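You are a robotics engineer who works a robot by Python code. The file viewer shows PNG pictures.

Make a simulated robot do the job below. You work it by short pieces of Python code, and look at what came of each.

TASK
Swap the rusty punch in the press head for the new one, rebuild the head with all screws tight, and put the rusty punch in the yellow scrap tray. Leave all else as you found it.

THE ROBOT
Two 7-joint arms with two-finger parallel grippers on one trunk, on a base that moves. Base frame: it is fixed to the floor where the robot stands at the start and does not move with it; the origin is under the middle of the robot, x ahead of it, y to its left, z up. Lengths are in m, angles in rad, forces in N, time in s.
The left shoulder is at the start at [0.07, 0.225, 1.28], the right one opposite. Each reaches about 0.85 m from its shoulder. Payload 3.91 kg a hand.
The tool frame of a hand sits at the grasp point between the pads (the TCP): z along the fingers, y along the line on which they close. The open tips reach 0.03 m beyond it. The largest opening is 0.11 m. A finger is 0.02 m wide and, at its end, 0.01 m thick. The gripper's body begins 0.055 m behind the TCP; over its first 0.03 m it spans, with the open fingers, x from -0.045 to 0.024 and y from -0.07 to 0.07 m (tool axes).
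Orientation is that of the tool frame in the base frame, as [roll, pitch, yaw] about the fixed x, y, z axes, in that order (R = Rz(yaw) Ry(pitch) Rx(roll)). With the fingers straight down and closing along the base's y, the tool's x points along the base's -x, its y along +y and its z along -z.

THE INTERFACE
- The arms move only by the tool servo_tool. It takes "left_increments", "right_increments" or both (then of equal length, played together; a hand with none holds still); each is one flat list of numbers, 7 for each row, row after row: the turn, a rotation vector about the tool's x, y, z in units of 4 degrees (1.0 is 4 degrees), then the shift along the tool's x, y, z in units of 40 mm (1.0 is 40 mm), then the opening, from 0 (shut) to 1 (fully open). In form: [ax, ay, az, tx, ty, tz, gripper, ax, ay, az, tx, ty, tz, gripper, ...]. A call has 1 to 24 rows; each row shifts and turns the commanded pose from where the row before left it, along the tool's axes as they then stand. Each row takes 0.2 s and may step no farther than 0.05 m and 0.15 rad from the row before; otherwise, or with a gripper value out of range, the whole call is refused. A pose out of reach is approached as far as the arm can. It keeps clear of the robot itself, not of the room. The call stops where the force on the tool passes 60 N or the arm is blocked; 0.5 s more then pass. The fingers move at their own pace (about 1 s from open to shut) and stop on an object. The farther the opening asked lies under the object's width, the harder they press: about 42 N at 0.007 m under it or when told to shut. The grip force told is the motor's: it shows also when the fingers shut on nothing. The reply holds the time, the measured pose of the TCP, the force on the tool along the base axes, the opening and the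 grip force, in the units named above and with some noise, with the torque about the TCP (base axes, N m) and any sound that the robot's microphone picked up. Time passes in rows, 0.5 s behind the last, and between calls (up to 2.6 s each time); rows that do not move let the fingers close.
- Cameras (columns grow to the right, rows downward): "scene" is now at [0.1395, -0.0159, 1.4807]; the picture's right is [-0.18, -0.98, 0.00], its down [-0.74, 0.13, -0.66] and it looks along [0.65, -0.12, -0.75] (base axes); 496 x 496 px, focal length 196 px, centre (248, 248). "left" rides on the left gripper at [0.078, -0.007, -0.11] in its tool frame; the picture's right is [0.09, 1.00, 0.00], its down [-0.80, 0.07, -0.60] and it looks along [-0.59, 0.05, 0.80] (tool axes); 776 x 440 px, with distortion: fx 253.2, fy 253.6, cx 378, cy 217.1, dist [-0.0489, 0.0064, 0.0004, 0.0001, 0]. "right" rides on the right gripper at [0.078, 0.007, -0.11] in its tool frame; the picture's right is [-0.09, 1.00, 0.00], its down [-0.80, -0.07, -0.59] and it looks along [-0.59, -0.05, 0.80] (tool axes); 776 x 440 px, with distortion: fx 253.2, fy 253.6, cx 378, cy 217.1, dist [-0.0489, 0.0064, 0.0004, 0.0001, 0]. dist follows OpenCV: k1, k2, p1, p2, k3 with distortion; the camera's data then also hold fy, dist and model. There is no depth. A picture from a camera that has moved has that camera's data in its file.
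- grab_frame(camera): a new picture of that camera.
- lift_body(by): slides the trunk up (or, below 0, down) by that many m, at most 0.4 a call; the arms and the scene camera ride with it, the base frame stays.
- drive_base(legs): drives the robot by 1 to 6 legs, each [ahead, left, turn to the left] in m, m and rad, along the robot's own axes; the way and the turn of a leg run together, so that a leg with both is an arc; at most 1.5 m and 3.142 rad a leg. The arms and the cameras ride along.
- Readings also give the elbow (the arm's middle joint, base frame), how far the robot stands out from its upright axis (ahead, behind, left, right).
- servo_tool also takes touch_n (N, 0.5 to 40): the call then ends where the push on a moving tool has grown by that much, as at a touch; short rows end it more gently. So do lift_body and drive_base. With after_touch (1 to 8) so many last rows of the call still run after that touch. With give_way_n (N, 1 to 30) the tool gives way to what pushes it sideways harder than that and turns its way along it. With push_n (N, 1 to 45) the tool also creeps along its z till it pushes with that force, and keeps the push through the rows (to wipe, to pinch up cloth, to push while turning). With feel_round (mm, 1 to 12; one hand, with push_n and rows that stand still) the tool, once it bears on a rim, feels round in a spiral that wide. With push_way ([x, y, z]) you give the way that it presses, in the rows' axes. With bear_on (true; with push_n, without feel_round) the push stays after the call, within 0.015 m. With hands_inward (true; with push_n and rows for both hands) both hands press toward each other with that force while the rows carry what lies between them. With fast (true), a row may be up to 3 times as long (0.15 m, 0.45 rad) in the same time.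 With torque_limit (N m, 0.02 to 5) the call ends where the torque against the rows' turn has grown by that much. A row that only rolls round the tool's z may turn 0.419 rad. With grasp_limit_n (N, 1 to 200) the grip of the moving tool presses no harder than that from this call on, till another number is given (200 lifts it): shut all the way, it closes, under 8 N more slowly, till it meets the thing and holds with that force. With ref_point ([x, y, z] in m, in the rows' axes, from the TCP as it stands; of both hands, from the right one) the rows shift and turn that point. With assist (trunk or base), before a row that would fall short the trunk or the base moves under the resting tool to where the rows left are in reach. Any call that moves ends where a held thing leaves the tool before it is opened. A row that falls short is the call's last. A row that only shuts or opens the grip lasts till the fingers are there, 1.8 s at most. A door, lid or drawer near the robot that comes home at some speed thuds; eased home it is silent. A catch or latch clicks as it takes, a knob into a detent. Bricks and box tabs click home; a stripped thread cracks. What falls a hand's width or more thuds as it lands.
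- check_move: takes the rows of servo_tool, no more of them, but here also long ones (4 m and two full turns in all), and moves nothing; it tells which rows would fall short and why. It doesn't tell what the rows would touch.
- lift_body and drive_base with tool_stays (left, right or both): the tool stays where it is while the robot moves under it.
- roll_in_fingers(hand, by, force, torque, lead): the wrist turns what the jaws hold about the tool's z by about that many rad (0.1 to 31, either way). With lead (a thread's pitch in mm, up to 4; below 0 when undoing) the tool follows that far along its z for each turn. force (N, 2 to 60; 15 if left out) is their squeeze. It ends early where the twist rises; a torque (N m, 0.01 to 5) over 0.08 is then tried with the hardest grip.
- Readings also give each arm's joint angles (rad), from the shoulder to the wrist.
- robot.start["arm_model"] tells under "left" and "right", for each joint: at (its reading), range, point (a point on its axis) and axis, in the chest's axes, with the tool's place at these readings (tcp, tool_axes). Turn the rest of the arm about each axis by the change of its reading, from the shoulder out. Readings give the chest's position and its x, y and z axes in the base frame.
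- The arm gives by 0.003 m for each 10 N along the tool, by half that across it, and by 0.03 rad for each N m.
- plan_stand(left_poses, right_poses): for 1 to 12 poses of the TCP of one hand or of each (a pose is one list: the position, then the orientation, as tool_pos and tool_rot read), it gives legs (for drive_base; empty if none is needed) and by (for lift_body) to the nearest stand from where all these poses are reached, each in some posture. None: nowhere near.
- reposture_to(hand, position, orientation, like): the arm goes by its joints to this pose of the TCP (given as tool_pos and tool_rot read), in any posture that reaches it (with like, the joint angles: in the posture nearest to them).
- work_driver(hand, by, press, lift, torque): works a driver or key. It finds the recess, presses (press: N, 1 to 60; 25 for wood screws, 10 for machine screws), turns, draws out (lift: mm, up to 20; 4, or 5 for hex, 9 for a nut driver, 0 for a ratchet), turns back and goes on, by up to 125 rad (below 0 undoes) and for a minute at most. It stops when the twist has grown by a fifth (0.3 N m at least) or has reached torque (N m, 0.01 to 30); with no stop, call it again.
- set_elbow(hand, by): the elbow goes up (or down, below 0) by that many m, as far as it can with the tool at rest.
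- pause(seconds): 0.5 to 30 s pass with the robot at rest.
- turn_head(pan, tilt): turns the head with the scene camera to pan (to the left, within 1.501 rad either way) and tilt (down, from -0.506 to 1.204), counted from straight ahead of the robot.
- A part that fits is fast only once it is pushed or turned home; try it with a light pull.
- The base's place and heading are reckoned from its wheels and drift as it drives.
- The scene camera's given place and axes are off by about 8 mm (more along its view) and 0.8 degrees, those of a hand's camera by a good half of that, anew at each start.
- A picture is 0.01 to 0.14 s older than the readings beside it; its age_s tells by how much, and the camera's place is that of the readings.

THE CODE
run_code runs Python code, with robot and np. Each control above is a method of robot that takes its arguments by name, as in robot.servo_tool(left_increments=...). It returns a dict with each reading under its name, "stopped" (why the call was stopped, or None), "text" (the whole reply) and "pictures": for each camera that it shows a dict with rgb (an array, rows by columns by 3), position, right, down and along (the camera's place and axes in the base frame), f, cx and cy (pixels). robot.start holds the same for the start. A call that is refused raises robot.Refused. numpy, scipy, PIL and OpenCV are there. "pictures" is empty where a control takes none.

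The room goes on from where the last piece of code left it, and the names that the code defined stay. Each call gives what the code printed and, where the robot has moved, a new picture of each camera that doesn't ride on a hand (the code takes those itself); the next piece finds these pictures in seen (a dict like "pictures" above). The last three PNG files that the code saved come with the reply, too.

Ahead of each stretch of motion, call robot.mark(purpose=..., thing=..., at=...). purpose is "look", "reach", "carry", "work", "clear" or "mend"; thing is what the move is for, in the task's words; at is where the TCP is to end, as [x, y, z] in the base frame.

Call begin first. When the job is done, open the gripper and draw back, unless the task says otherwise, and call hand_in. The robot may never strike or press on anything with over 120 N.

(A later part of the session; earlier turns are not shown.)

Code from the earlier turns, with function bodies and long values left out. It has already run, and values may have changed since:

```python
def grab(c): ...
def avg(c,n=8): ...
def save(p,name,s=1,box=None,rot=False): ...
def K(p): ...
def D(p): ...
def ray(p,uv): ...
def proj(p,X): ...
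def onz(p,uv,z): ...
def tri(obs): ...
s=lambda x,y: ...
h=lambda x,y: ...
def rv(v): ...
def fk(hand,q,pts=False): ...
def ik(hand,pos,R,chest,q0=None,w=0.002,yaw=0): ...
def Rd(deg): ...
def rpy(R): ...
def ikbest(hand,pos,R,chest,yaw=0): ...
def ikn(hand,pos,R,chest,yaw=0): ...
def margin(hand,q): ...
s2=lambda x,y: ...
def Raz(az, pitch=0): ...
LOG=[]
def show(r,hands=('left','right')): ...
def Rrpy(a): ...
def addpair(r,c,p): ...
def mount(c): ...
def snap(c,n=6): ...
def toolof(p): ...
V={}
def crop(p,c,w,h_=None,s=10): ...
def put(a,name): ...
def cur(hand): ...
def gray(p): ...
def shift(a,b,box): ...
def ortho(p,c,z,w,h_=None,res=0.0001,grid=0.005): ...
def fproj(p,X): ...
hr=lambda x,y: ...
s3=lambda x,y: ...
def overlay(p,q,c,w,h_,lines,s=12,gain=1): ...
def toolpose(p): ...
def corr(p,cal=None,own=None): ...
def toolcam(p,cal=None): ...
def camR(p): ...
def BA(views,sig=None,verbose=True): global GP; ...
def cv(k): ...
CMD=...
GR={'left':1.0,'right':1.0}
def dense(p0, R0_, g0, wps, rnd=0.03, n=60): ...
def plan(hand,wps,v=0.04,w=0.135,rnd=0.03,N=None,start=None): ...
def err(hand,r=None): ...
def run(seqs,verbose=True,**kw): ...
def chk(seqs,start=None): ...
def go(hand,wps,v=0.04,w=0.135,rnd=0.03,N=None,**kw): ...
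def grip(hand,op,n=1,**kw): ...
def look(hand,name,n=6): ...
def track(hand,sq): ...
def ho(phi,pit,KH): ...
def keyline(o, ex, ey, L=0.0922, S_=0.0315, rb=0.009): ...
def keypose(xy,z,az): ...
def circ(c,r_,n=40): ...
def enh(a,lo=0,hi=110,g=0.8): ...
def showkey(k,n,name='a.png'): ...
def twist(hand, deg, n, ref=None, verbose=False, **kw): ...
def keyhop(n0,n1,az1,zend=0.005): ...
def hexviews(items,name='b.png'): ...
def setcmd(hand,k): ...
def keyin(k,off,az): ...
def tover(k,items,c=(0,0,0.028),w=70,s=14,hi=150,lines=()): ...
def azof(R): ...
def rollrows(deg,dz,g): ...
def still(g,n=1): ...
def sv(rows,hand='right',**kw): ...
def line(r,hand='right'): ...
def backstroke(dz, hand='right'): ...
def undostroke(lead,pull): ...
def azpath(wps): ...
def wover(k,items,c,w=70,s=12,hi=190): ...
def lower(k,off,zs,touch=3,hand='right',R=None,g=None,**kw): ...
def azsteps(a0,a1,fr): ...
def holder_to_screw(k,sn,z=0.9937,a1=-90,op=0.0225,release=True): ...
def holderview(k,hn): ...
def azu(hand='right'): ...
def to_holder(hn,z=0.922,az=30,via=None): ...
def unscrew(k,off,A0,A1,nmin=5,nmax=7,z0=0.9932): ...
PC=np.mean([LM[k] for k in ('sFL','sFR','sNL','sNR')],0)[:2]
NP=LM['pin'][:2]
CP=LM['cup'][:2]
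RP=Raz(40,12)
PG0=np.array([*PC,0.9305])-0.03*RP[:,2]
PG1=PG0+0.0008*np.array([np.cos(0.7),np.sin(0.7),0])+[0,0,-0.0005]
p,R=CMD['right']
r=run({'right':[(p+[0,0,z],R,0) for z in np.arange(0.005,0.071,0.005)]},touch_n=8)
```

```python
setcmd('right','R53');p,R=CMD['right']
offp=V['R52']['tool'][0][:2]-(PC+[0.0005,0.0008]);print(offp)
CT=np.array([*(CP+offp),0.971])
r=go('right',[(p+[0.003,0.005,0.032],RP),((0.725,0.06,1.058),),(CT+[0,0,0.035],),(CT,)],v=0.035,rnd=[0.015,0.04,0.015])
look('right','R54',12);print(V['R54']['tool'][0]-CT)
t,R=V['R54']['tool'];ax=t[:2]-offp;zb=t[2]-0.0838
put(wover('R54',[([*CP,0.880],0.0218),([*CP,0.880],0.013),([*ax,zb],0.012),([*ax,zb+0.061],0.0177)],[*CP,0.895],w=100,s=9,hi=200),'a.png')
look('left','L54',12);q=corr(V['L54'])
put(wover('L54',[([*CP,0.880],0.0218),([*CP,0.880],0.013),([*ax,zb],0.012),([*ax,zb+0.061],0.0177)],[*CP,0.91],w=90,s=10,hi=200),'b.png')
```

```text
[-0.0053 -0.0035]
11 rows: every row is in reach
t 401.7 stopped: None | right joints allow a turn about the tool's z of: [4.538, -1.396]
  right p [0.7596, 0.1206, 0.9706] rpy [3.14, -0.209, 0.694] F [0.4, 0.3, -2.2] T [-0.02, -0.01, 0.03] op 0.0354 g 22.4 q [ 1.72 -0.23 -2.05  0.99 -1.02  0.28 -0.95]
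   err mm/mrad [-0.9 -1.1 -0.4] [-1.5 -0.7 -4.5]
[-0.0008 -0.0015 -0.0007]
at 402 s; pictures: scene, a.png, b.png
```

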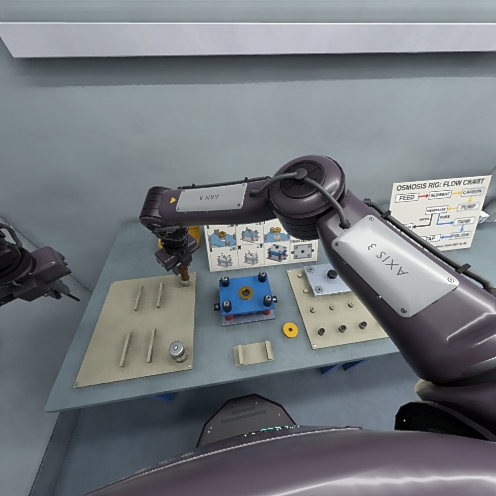

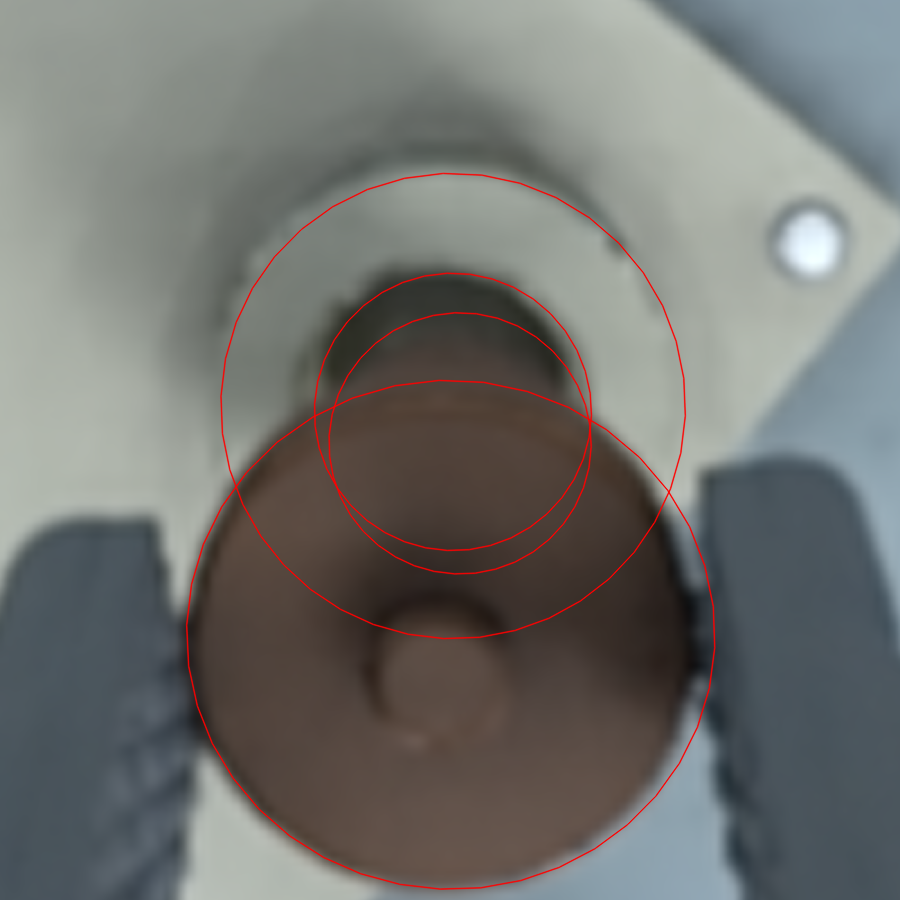

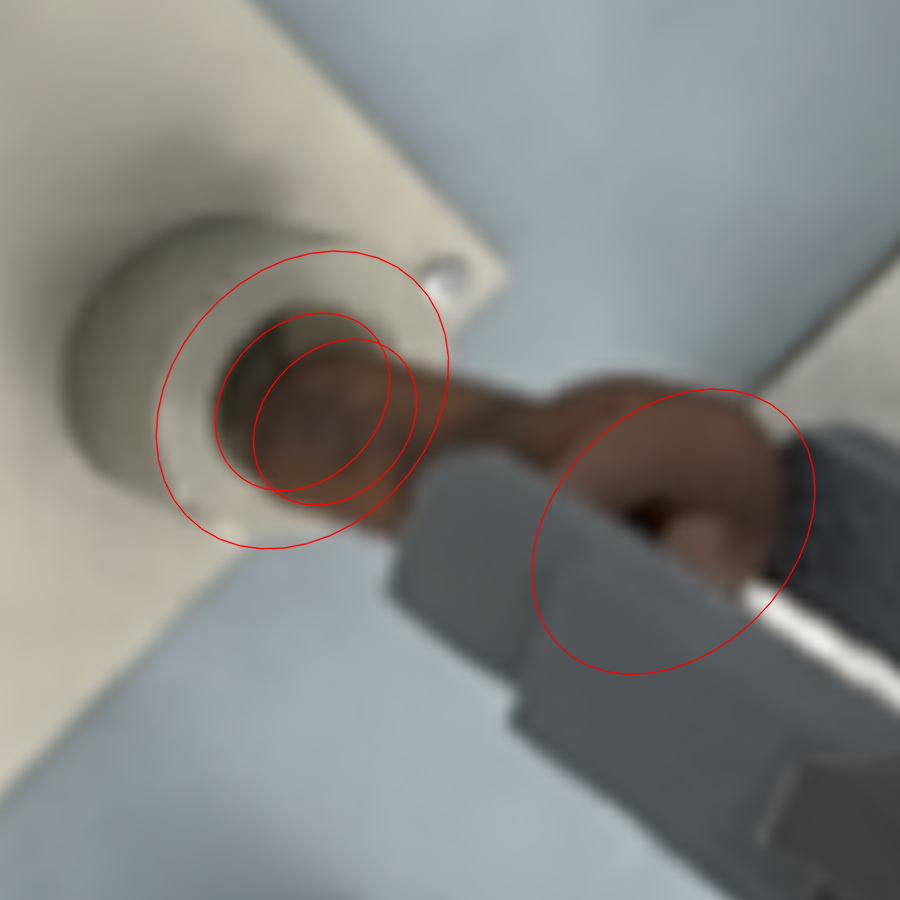

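```python
setcmd('right','R54');p,R=CMD['right']
xy=p[:2]+[0.0014,0.0016]
r=run({'right':[(np.array([*xy,z]),RP,0) for z in [0.969,0.966,0.963,0.96,0.956,0.952,0.948,0.945,0.943,0.941,0.939,0.937,0.935,0.933]]},touch_n=5)
look('right','R55',12);t,R=V['R55']['tool'];print(t);ax=t[:2]-offp;zb=t[2]-0.0838
look('left','L55',12)
put(np.hstack([wover(k,[([*CP,0.880],0.0218),([*CP,0.880],0.013),([*ax,zb+0.061],0.0177)],[*CP,0.9],w=90,s=9,hi=200) for k in ('R55','L55')]),'a.png')
```

```text
t 404.6 stopped: stopped in row 12 (right hand): the force on the tool changed by as much as was asked; the commanded pose now lies on the row's line, as far along as the tool got | right joints allow a turn about the tool's z of: [4.887, -1.222] / stopped in row 12 (right hand): the force on the tool changed by as much as was asked; the commanded pose now lies on the row's line, as far along as the tool got
  right p [0.7628, 0.1227, 0.9434] rpy [3.14, -0.208, 0.702] F [0.7, 0.8, -3.0] T [-0.01, -0.03, -0.02] op 0.0354 g 22.6 q [ 1.66 -0.26 -2.09  0.92 -0.98  0.27 -0.97]
   err mm/mrad [ 1.7  0.8 10.4] [-2.1  0.1  3.5]
[0.7629 0.1216 0.9431]
at 405 s; pictures: scene, a.png
```

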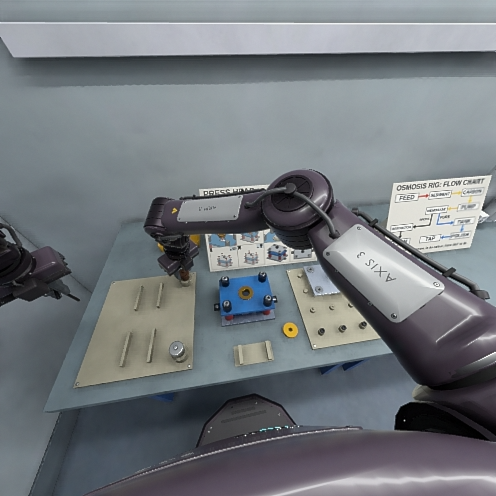

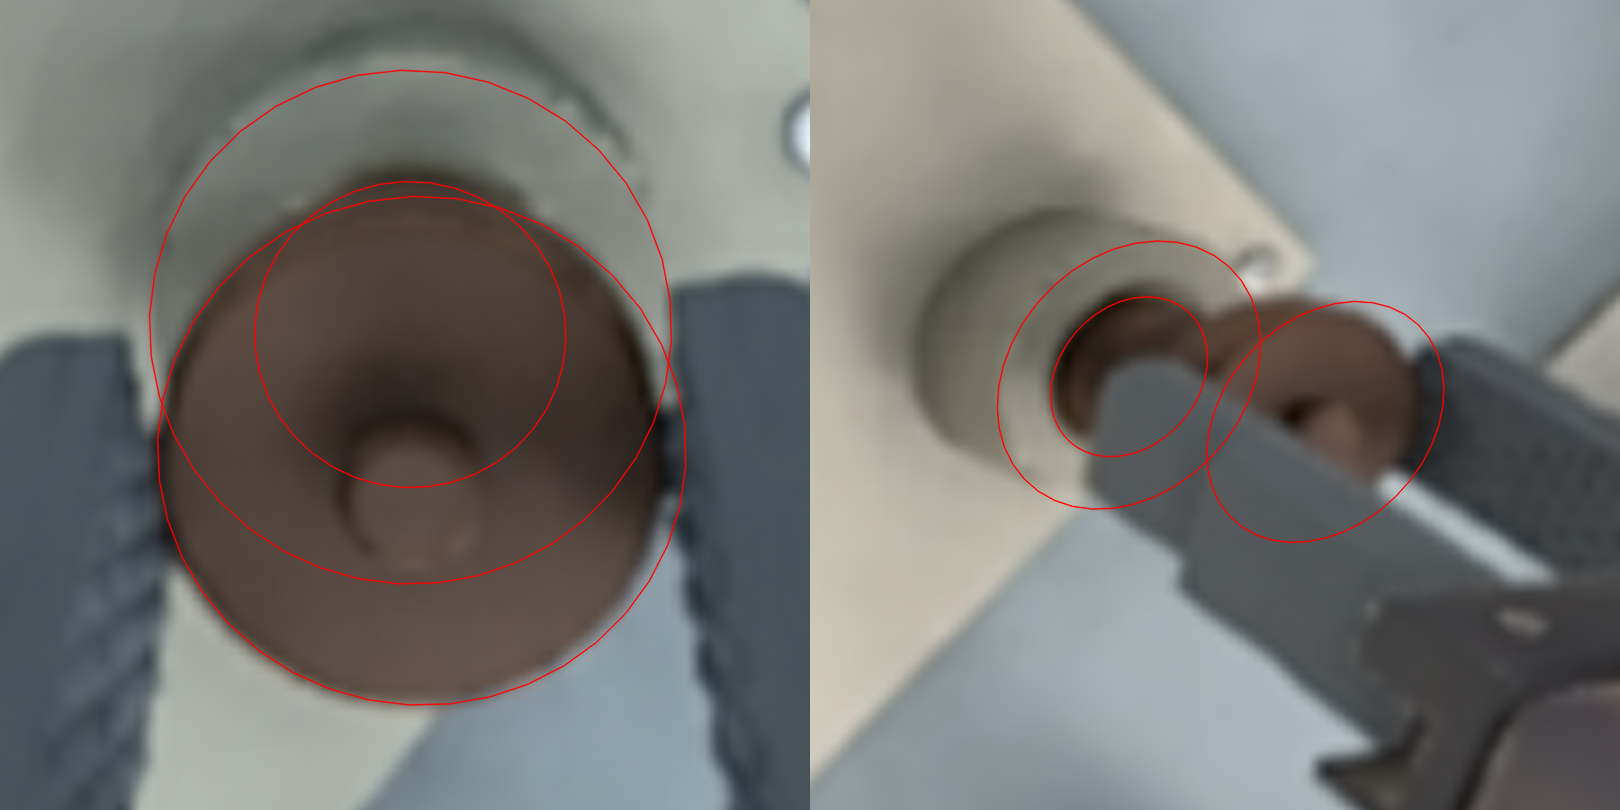

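```python
p,R=cur('right');CMD['right']=(V['R55']['tool'][0],RP)
p=CMD['right'][0]
robot.mark(purpose='clear',thing='rusty punch',at=(p+[0,0,0.04]).tolist())
r=run({'right':[(p-[0,0,0.0016],RP,0),(p-[0,0,0.0016],RP,0.05/0.11)]},verbose=False);line(r)
RN=Raz(25);NG=np.array([*NP,0.9385])
robot.mark(purpose='reach',thing='new punch',at=NG.tolist())
r=go('right',[(p+[-0.003,-0.002,0.045],RP),(NG+[0,0,0.055],RN),(NG+[0,0,0.018],)],rnd=[0.02,0.02])
look('right','R56',12);print(V['R56']['tool'][0]-CMD['right'][0]);save(V['R56'],'r.png',2,rot=True)
put(wover('R56',[([*NP,0.917],0.0175),([*NP,0.907],0.0175),([*NP,0.922],0.004),([*NP,0.880],0.0218)],[*NP,0.905],w=100,s=9,hi=200),'a.png')
```

```text
t 405.6 az 40 [0.761, 0.1223, 0.9424] F [0.1, -0.1, -0.5] T [-0.02, -0.01, 0.03] op 0.0504 0.1  []
10 rows: every row is in reach
t 408.7 stopped: None | right joints allow a turn about the tool's z of: [3.142, -1.396]
  right p [0.5253, 0.1357, 0.956] rpy [3.14, -0.003, 0.439] F [-0.5, 0.1, -0.1] T [-0.02, -0.04, -0.03] op 0.0504 g 0.0 q [ 1.71 -0.26 -1.88  1.58 -1.23  0.12 -0.17]
   err mm/mrad [-0.8  1.2 -0.5] [-0.2 -3.4  2.7]
[-0.0007  0.0017  0.0008]
at 409 s; pictures: scene, r.png, a.png
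```

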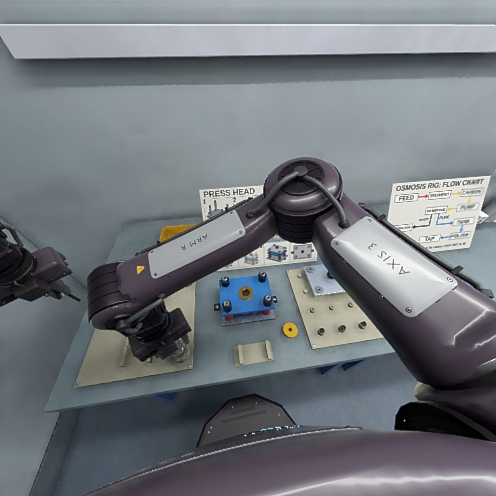

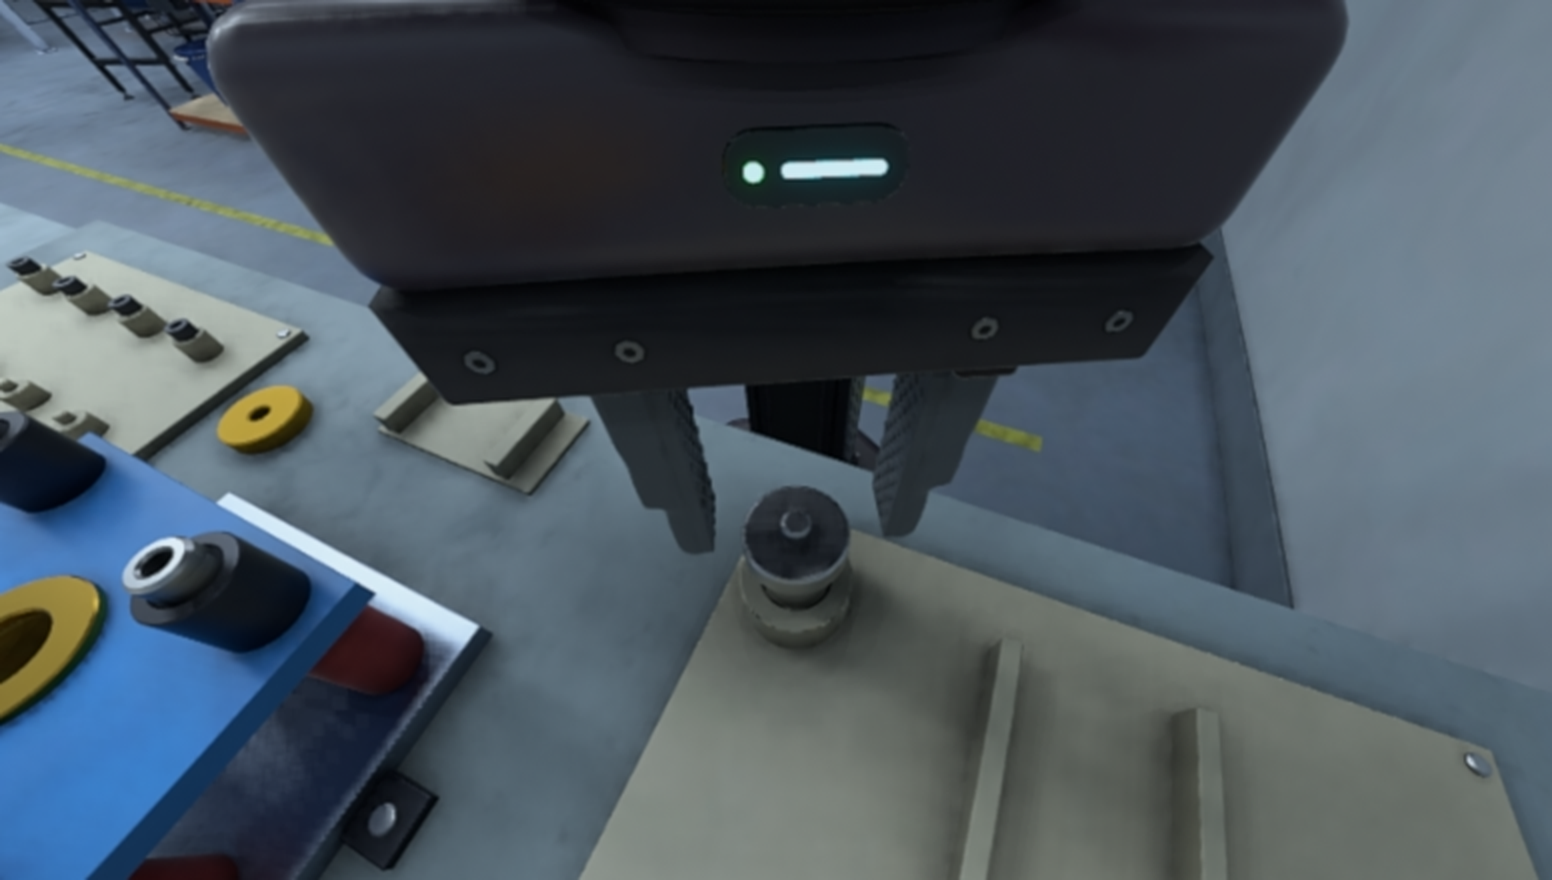

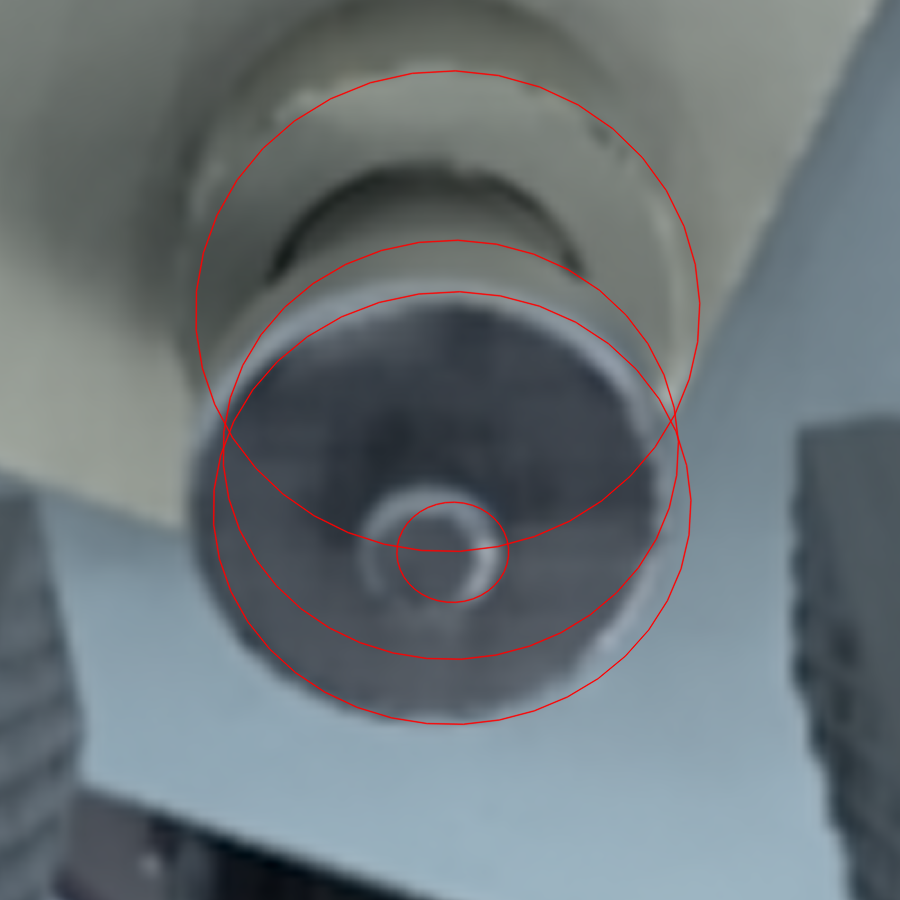

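```python
setcmd('right','R56')
NG=np.array([NP[0]-0.0002,NP[1]+0.0016,0.939])
r=go('right',[(NG,RN,0.047)],v=0.012,verbose=False)
r=grip('right',0,grasp_limit_n=200)
look('right','R57',12);print(V['R57']['tool'][0]-NG)
a=tover('R57',[((0,0,0.022),0.0175),((0,0,0.032),0.0175),((0,0,0.059),0.0218)],c=(0,0,0.035),w=100,s=8,hi=200)
if 0.033<r['right_opening']<0.037:
    robot.mark(purpose='carry',thing='new punch',at=[*PC.tolist(),0.957])
    r=run({'right':[(NG+[0,0,z],RN,0) for z in np.arange(0.005,0.031,0.005)]},touch_n=8)
    look('right','R58',12)
    a=np.hstack([a,tover('R58',[((0,0,0.022),0.0175),((0,0,0.032),0.0175),((0,0,0.083),0.012)],c=(0,0,0.035),w=100,s=8,hi=200)])
put(a,'a.png')
```

```text
4 rows: every row is in reach
t 411.1 stopped: None | right joints allow a turn about the tool's z of: [3.316, -1.222]
  right p [0.5255, 0.1348, 0.9372] rpy [3.137, 0.004, 0.437] F [-0.9, 0.1, -0.5] T [-0.02, 0.01, 0.02] op 0.035 g 42.3 q [ 1.67 -0.28 -1.91  1.55 -1.21  0.1  -0.18]
   err mm/mrad [-0.4 -1.3 -1.8] [-5.9  1.7  0.7]
[ 0.0001 -0.0012 -0.001 ]
t 412.7 stopped: None | right joints allow a turn about the tool's z of: [3.142, -1.571]
  right p [0.5266, 0.1355, 0.9696] rpy [3.137, 0.004, 0.438] F [1.0, 0.5, -2.7] T [0.03, 0.0, -0.03] op 0.035 g 41.6 q [ 1.72 -0.26 -1.85  1.58 -1.25  0.14 -0.17]
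   err mm/mrad [ 0.7 -0.6  0.6] [-5.9  1.7  1.7]
at 413 s; pictures: scene, a.png
```

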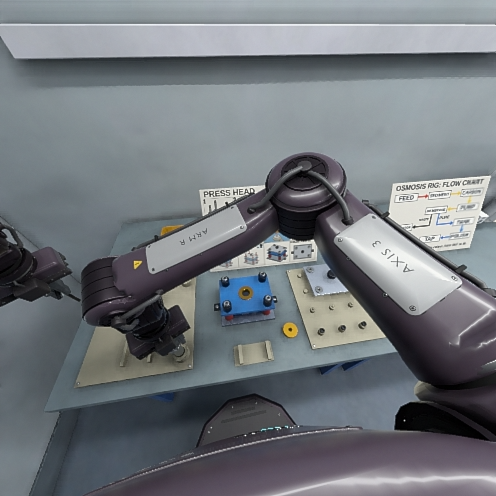

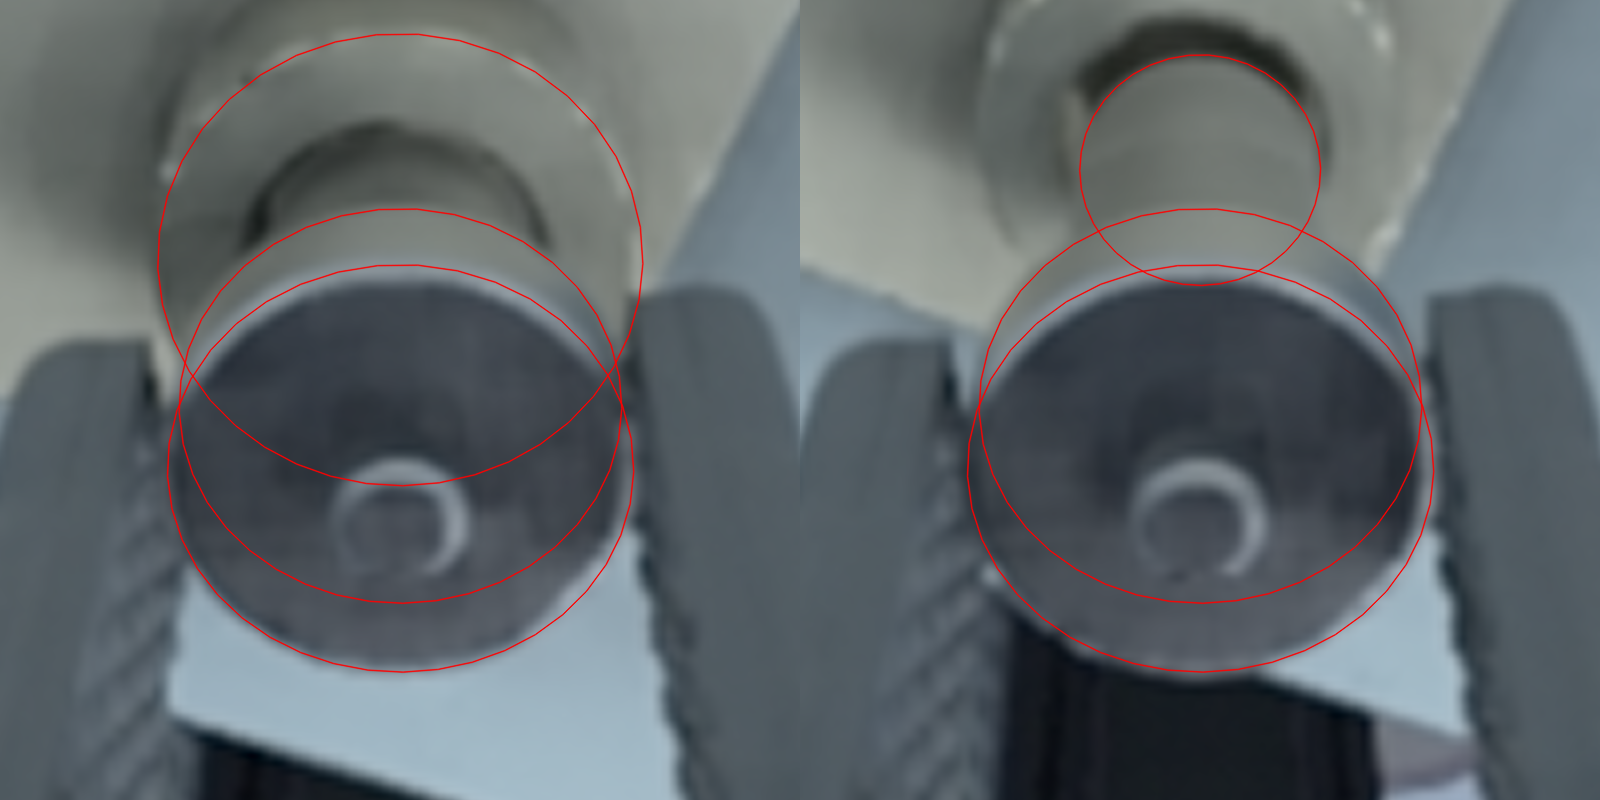

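```python
setcmd('right','R58');p,R=CMD['right']
RN2=Raz(15)
r=go('right',[(p+[0,0,0.05],RN),((0.565,0.07,1.056),),([*PC,1.056],RN2),([*PC,1.0145],)],v=0.035,rnd=[0.03,0.03,0.02])
look('right','R59',12);t,R=V['R59']['tool'];print(t-CMD['right'][0],rpy(R))
zt=t[2]-0.9255
a=tover('R59',[((0,0,0.022),0.0175),((0,0,0.083),0.012),((0,0,zt),0.023),((0,0,zt),0.0128)],c=(0,0,0.06),w=90,s=10,hi=220)
look('left','L59',12);ax=(t+R@[0,0,0.083])
put(np.hstack([a,wover('L59',[([*PC,0.9255],0.023),([*PC,0.9255],0.0128),(ax,0.012),(t+R@[0,0,0.022],0.0175)],[*PC,0.95],w=75,s=12,hi=240)]),'a.png')
```

```text
12 rows: every row is in reach
t 415.6 stopped: None | right joints allow a turn about the tool's z of: [3.491, -2.793]
  right p [0.6464, -0.0701, 1.0119] rpy [-3.134, 0.002, 0.264] F [-0.7, 0.1, -2.3] T [0.0, 0.01, -0.01] op 0.035 g 41.8 q [ 1.95  0.37 -2.04  1.83 -1.16  0.26 -0.4 ]
   err mm/mrad [-1.8 -0.4 -2.6] [6.8 3.9 2.2]
[-0.0015 -0.0017 -0.0033] [-3.1348  0.0015  0.2625]
at 416 s; pictures: scene, a.png
```

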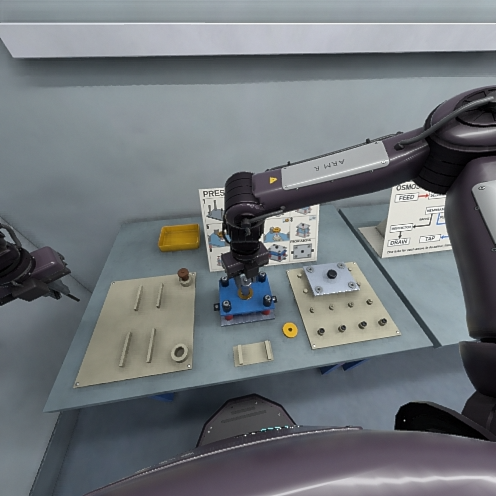

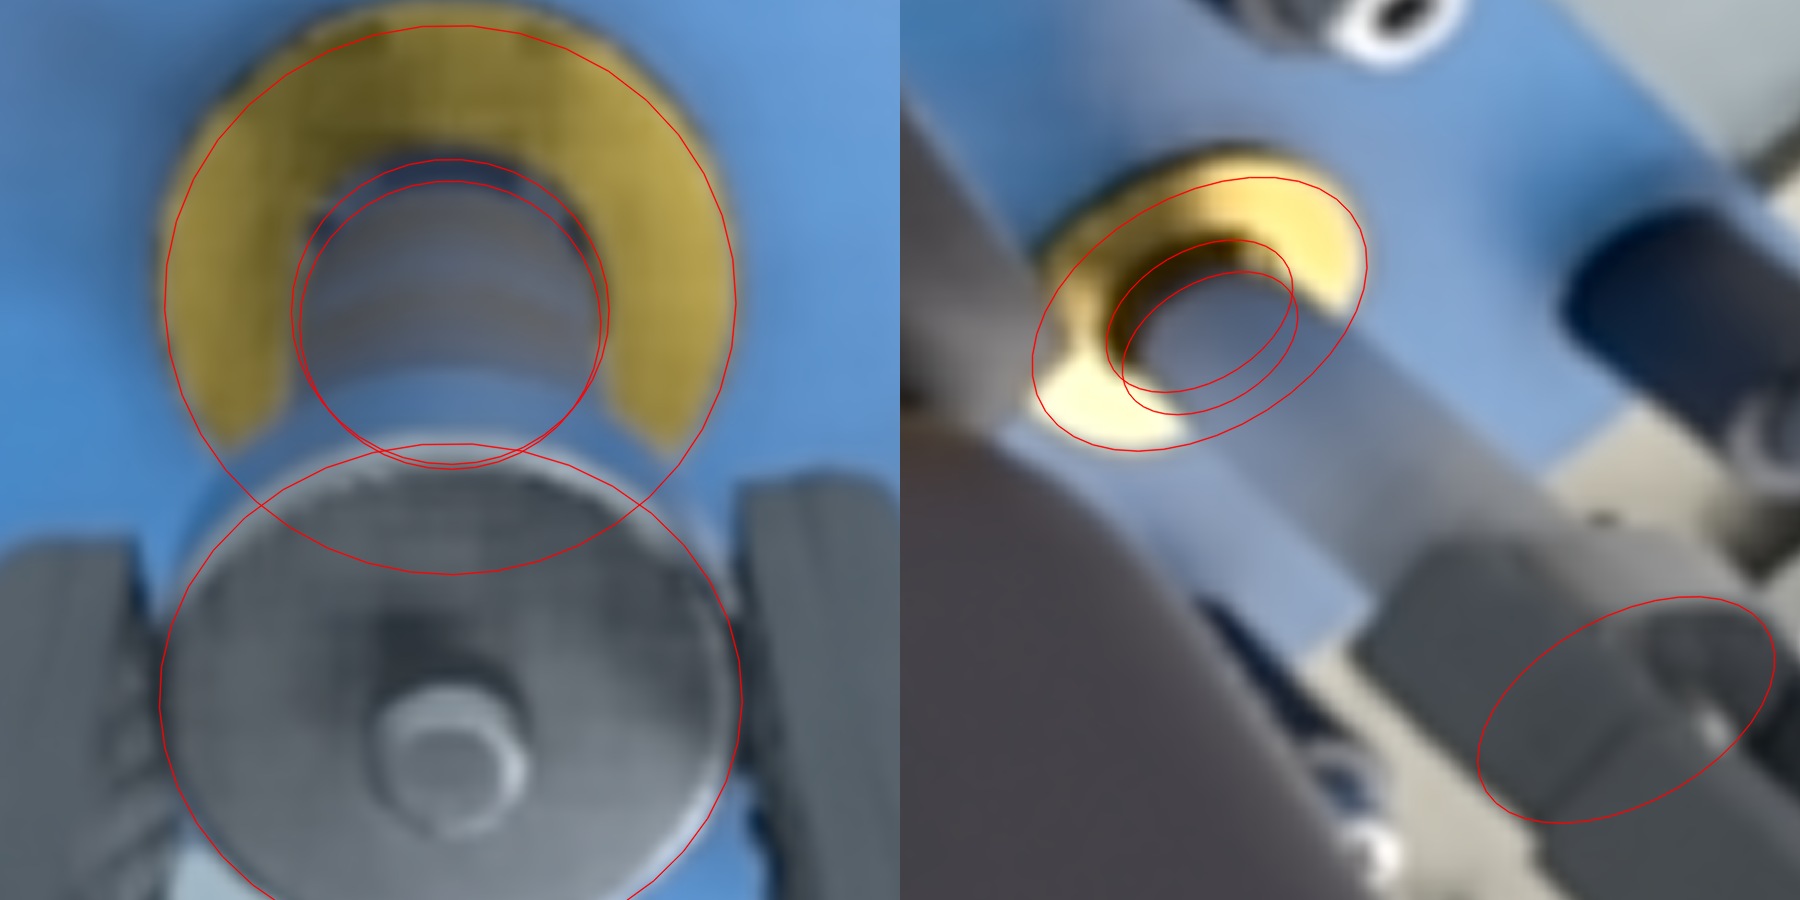

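```python
def lower_ref(k,ref,off,zs,Rn=None,touch=4,hand='right',**kw):
    # put the tool point ref over (ref+off), hand upright, and go down through the tool heights zs
    setcmd(hand,k);p,R=CMD[hand];xy=(p+R@(np.array(ref)+[off[0],off[1],0]))[:2]
    if Rn is None: Rn=Raz(azof(R))
    xy=xy-(Rn@np.array(ref))[:2]
    r=run({hand:[(np.array([*xy,z]),Rn,GR[hand]) for z in zs]},verbose=False,touch_n=touch,**kw);CMD[hand]=cur(hand);line(r,hand);return r
r=lower_ref('R59',(0,0,0.083),(0.0012,-0.0001),[1.0108,1.009,1.007,1.0045,1.001,0.996,0.991,0.986,0.981,0.976,0.971,0.967,0.964,0.9615,0.9595,0.958,0.9565,0.955,0.9535,0.952],touch=6)
look('right','R60',12);t,R=V['R60']['tool'];print(t,rpy(R));zt=t[2]-0.9255
a=tover('R60',[((0,0,0.022),0.0175),((0,0,zt),0.0236)],c=(0,0,0.028),w=90,s=10,hi=220)
look('left','L60',12)
put(np.hstack([a,wover('L60',[([*PC,0.9255],0.023),(t+R@[0,0,0.022],0.0175)],[*PC,0.93],w=75,s=12,hi=240)]),'a.png')
```

```text
t 420.4 az 15 [0.6481, -0.0691, 0.9553] F [-0.3, -0.3, -1.9] T [0.0, 0.1, -0.01] op 0.035 42.1 stopped in row 20 (right hand): the force on the tool changed by as much as was asked; the []
[ 0.6482 -0.0691  0.9555] [ 3.1379 -0.0008  0.2609]
at 420 s; pictures: scene, a.png
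```

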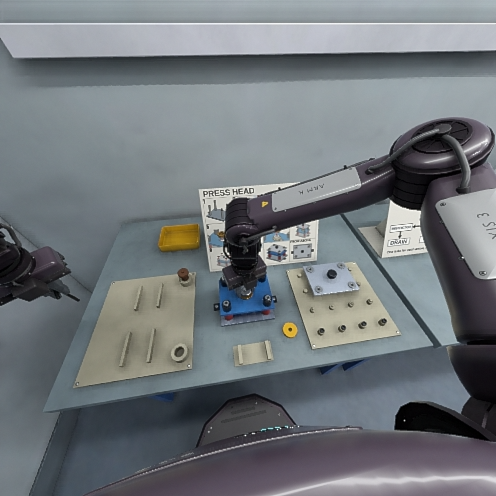

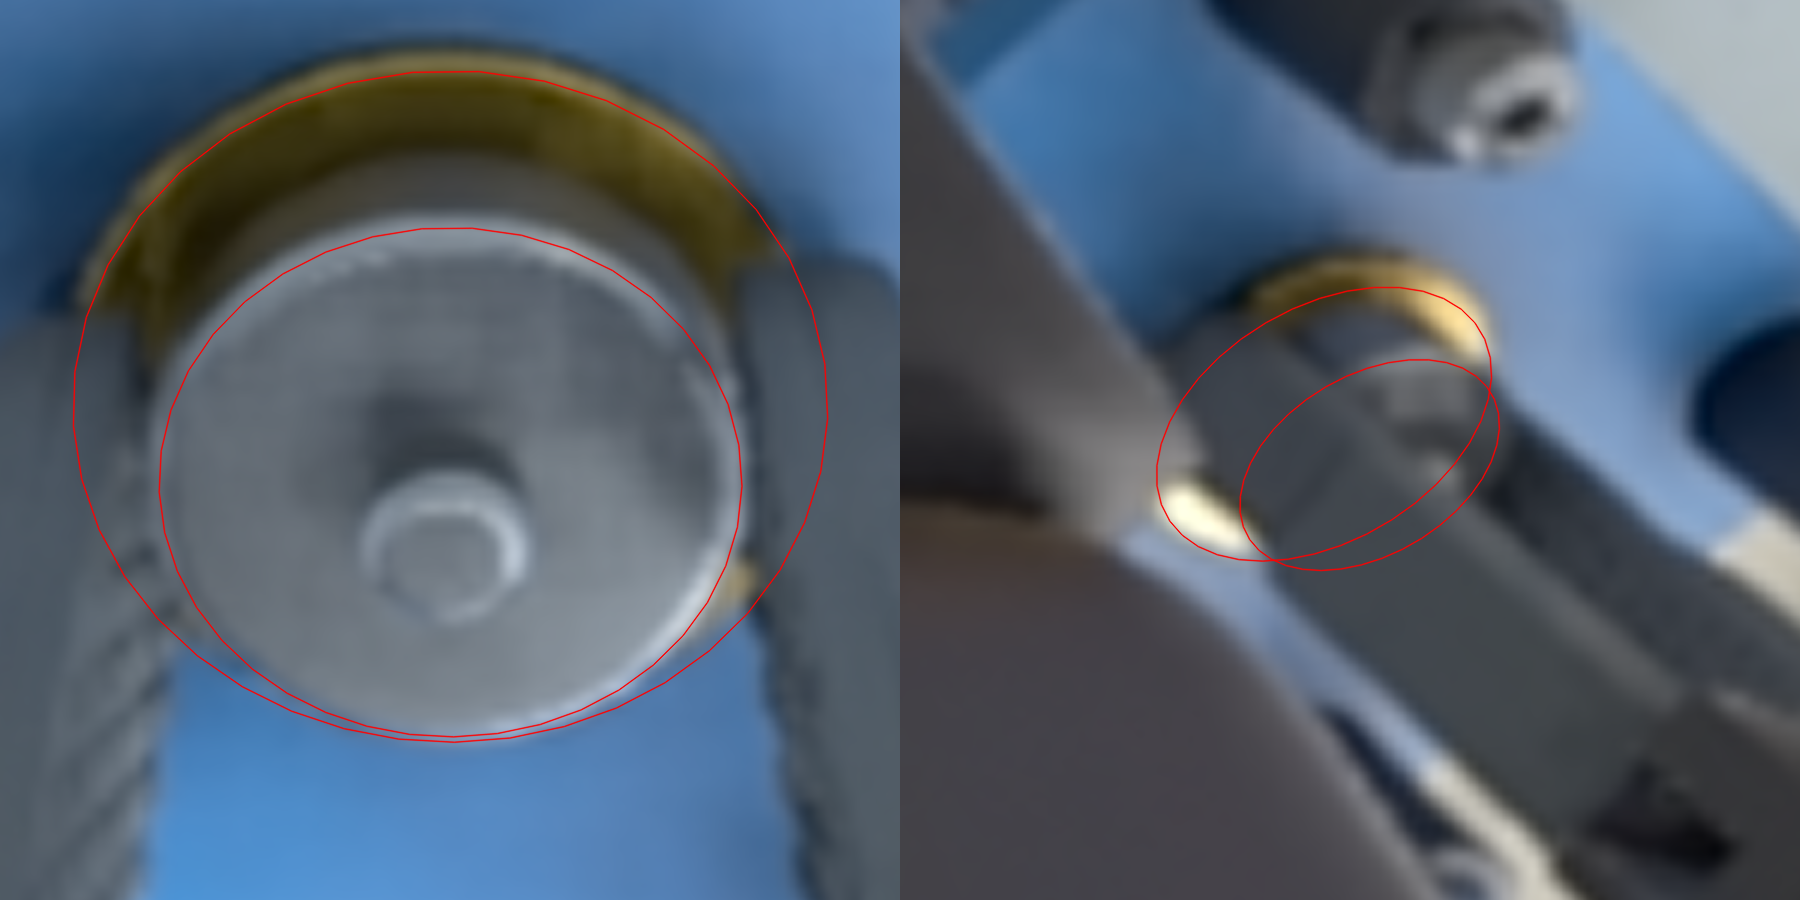

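```python
look('right','R61',8);V['S61']=snap('scene',6)
print(V['R61']['tool'][0]); line(LOG[-1])
save(V['R61'],'a.png',1.5,rot=True);save(V['S61'],'b.png',2)
for k in ['R42','R43','R44','R45','R46','R47','R48','R49','R50','R51','R52','R53','R54','R55','R56','R57','R58','R59','R60']:
    t,R=V[k]['tool'];print(k,np.round(t,4),round(azof(R),1),V[k]['r']['right_opening'],V[k]['r']['right_force'])
ims=[np.clip(V[k]['rgb'][::-1,::-1],0,255) for k in ['R46','R47','R48','R49','R50','R51']]
put(np.vstack([np.hstack(ims[0:2]),np.hstack(ims[2:4]),np.hstack(ims[4:6])]),'c.png')
```

```text
[ 0.6482 -0.0691  0.9555]
t 420.4 az 15 [0.6481, -0.0691, 0.9553] F [-0.3, -0.3, -1.9] T [0.0, 0.1, -0.01] op 0.035 42.1 stopped in row 20 (right hand): the force on the tool changed by as much as was asked; the []
R42 [ 0.649  -0.0693  0.9962] -1.8 0.0314 [0.3, 0.6, 2.1]
R43 [ 0.6485 -0.0693  1.0189] -1.8 0.0314 [-0.4, 0.5, -7.2]
R44 [ 0.6783 -0.3832  0.916 ] -1.8 0.0314 [0.0, 0.0, -5.6]
R45 [ 0.6791 -0.3822  0.9148] -1.8 0.0314 [2.3, 0.4, 1.0]
R46 [ 0.6479 -0.0683  0.995 ] -2.1 0.0605 [0.2, -0.3, -0.5]
R47 [ 0.6488 -0.07    0.9705] -2.2 0.0564 [0.2, 0.0, -0.4]
R48 [ 0.6491 -0.071   0.9705] -1.7 0.0428 [-0.4, -0.9, -0.5]
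R49 [ 0.648  -0.0703  0.9874] -1.7 0.0428 [0.6, 0.1, -0.1]
R50 [ 0.5341 -0.1881  0.8841] -1.7 0.0428 [-0.4, 1.0, 0.3]
R51 [ 0.644  -0.0727  0.9783] 39.7 0.0501 [0.7, 0.9, 0.3]
R52 [ 0.6434 -0.0723  0.9597] 40.2 0.0354 [0.6, 0.5, 1.0]
R53 [ 0.6448 -0.0728  1.0296] 40.2 0.0354 [0.8, -0.3, -1.4]
R54 [0.7597 0.1203 0.9703] 39.7 0.0354 [0.4, 0.3, -2.2]
R55 [0.7629 0.1216 0.9431] 40.2 0.0354 [0.7, 0.8, -3.0]
R56 [0.5253 0.1362 0.9573] 25.1 0.0504 [-0.5, 0.1, -0.1]
R57 [0.5259 0.1349 0.938 ] 25.0 0.035 [-0.9, 0.1, -0.5]
R58 [0.526  0.135  0.9693] 25.0 0.035 [1.0, 0.5, -2.7]
R59 [ 0.6466 -0.0714  1.0112] 15.0 0.035 [-0.7, 0.1, -2.3]
R60 [ 0.6482 -0.0691  0.9555] 14.9 0.035 [-0.3, -0.3, -1.9]
at 420 s; pictures: a.png, b.png, c.png
```

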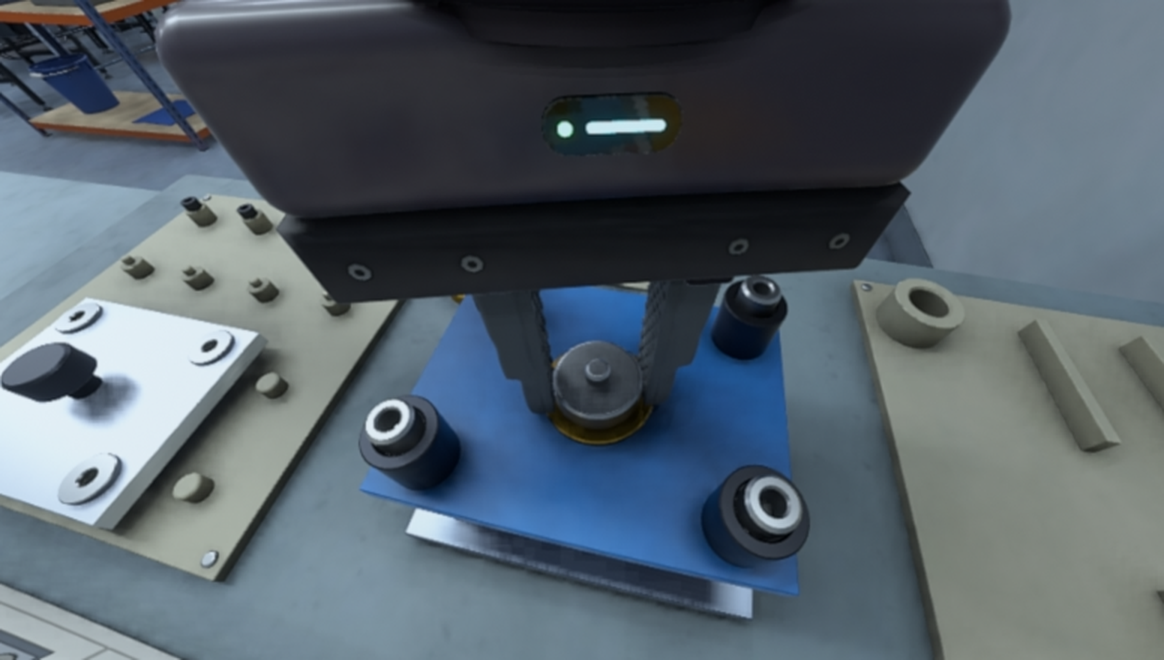

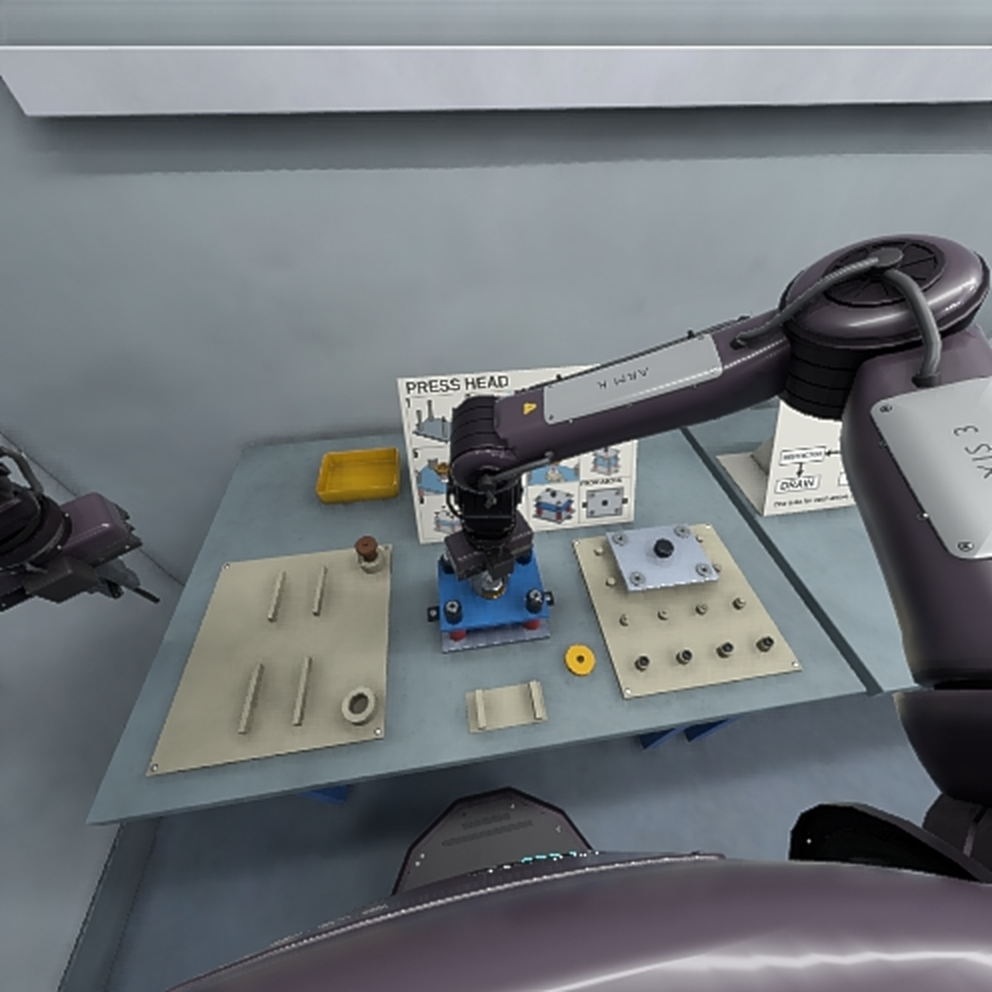

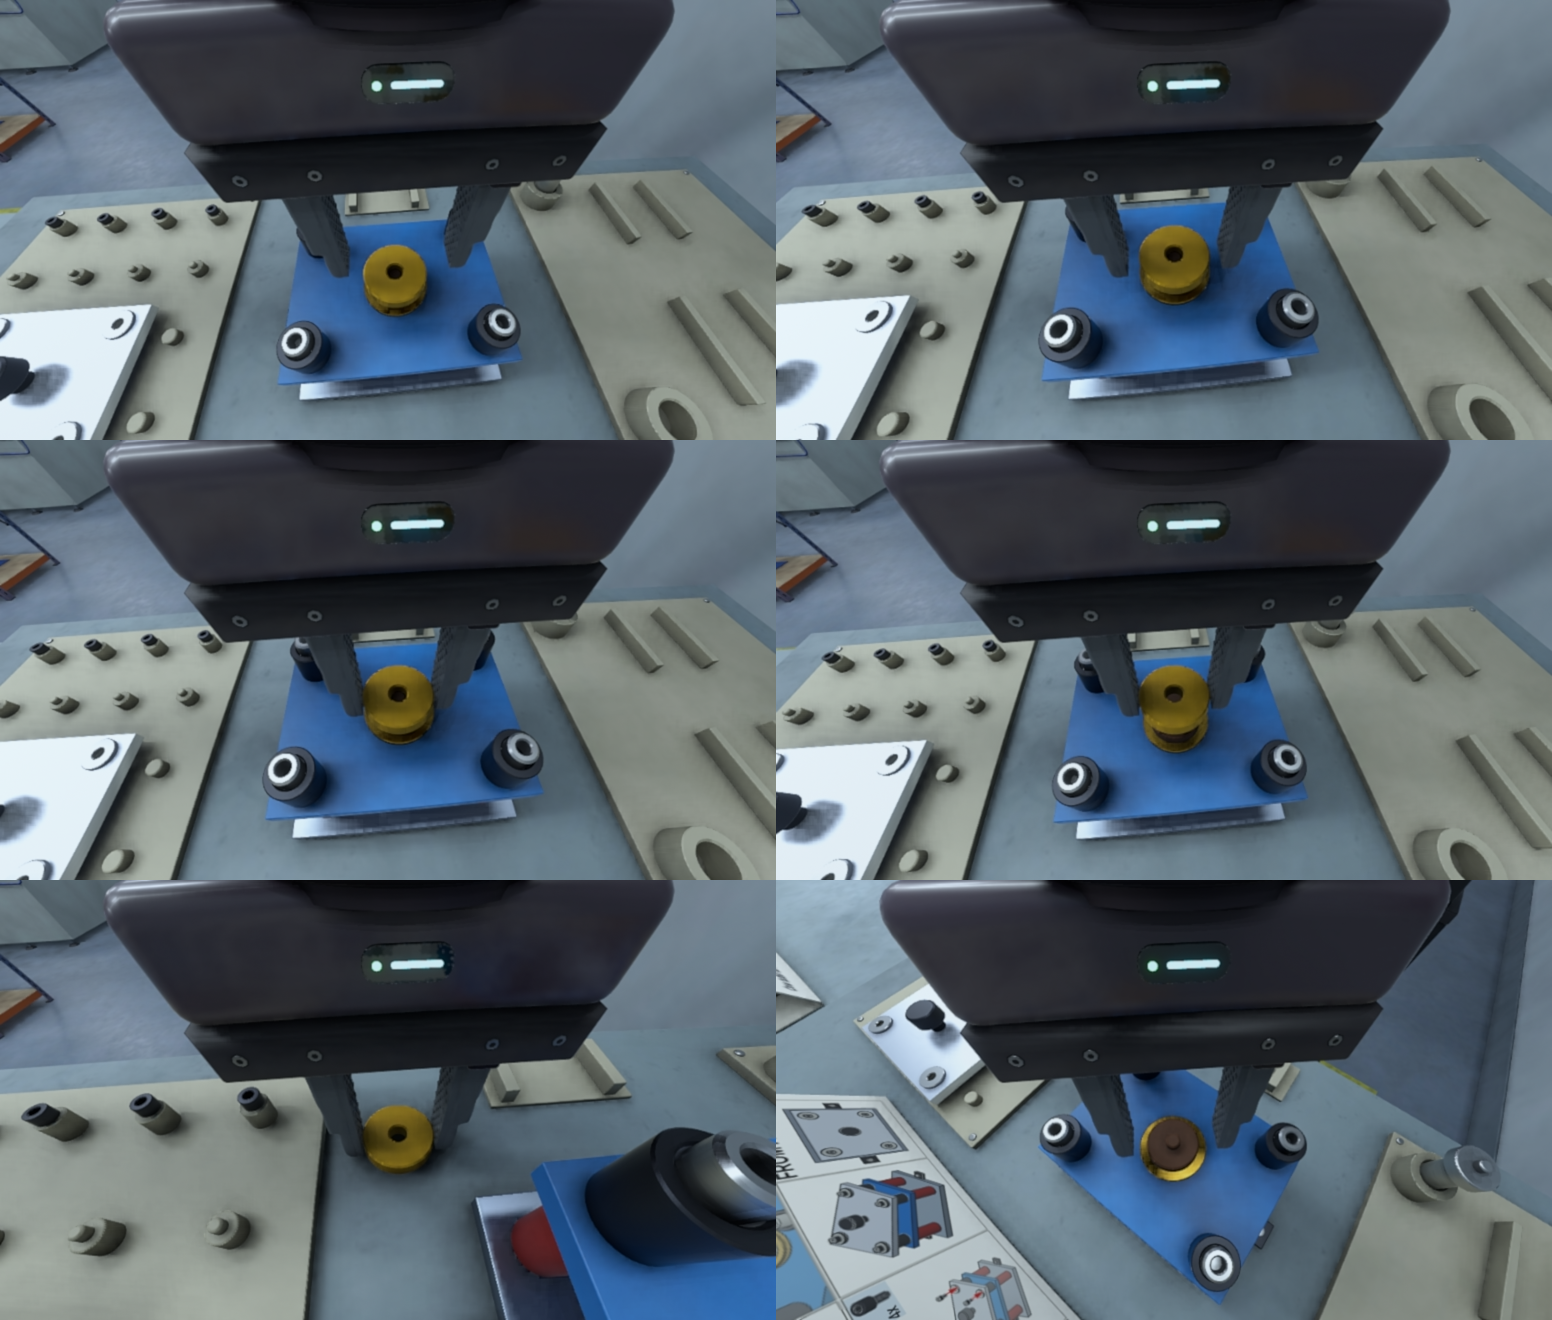

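```python
a=wover('R52',[((0.6482,-0.0697,0.935),0.0178),((0.6482,-0.0697,0.9255),0.024)],(0.6482,-0.0697,0.935),w=100,s=7)
b=wover('R61',[((0.6482,-0.0697,0.935),0.0178),((0.6482,-0.0697,0.9255),0.024)],(0.6482,-0.0697,0.935),w=100,s=7)
put(np.hstack([a,b]),'a.png')
ims=[np.clip(V[k]['rgb'],0,255) for k in ['R2','R3','R4','R5','R6','L18']]
put(np.vstack([np.hstack(ims[0:2]),np.hstack(ims[2:4]),np.hstack(ims[4:6])]),'c.png')
```

```text
at 420 s; pictures: a.png, c.png
```

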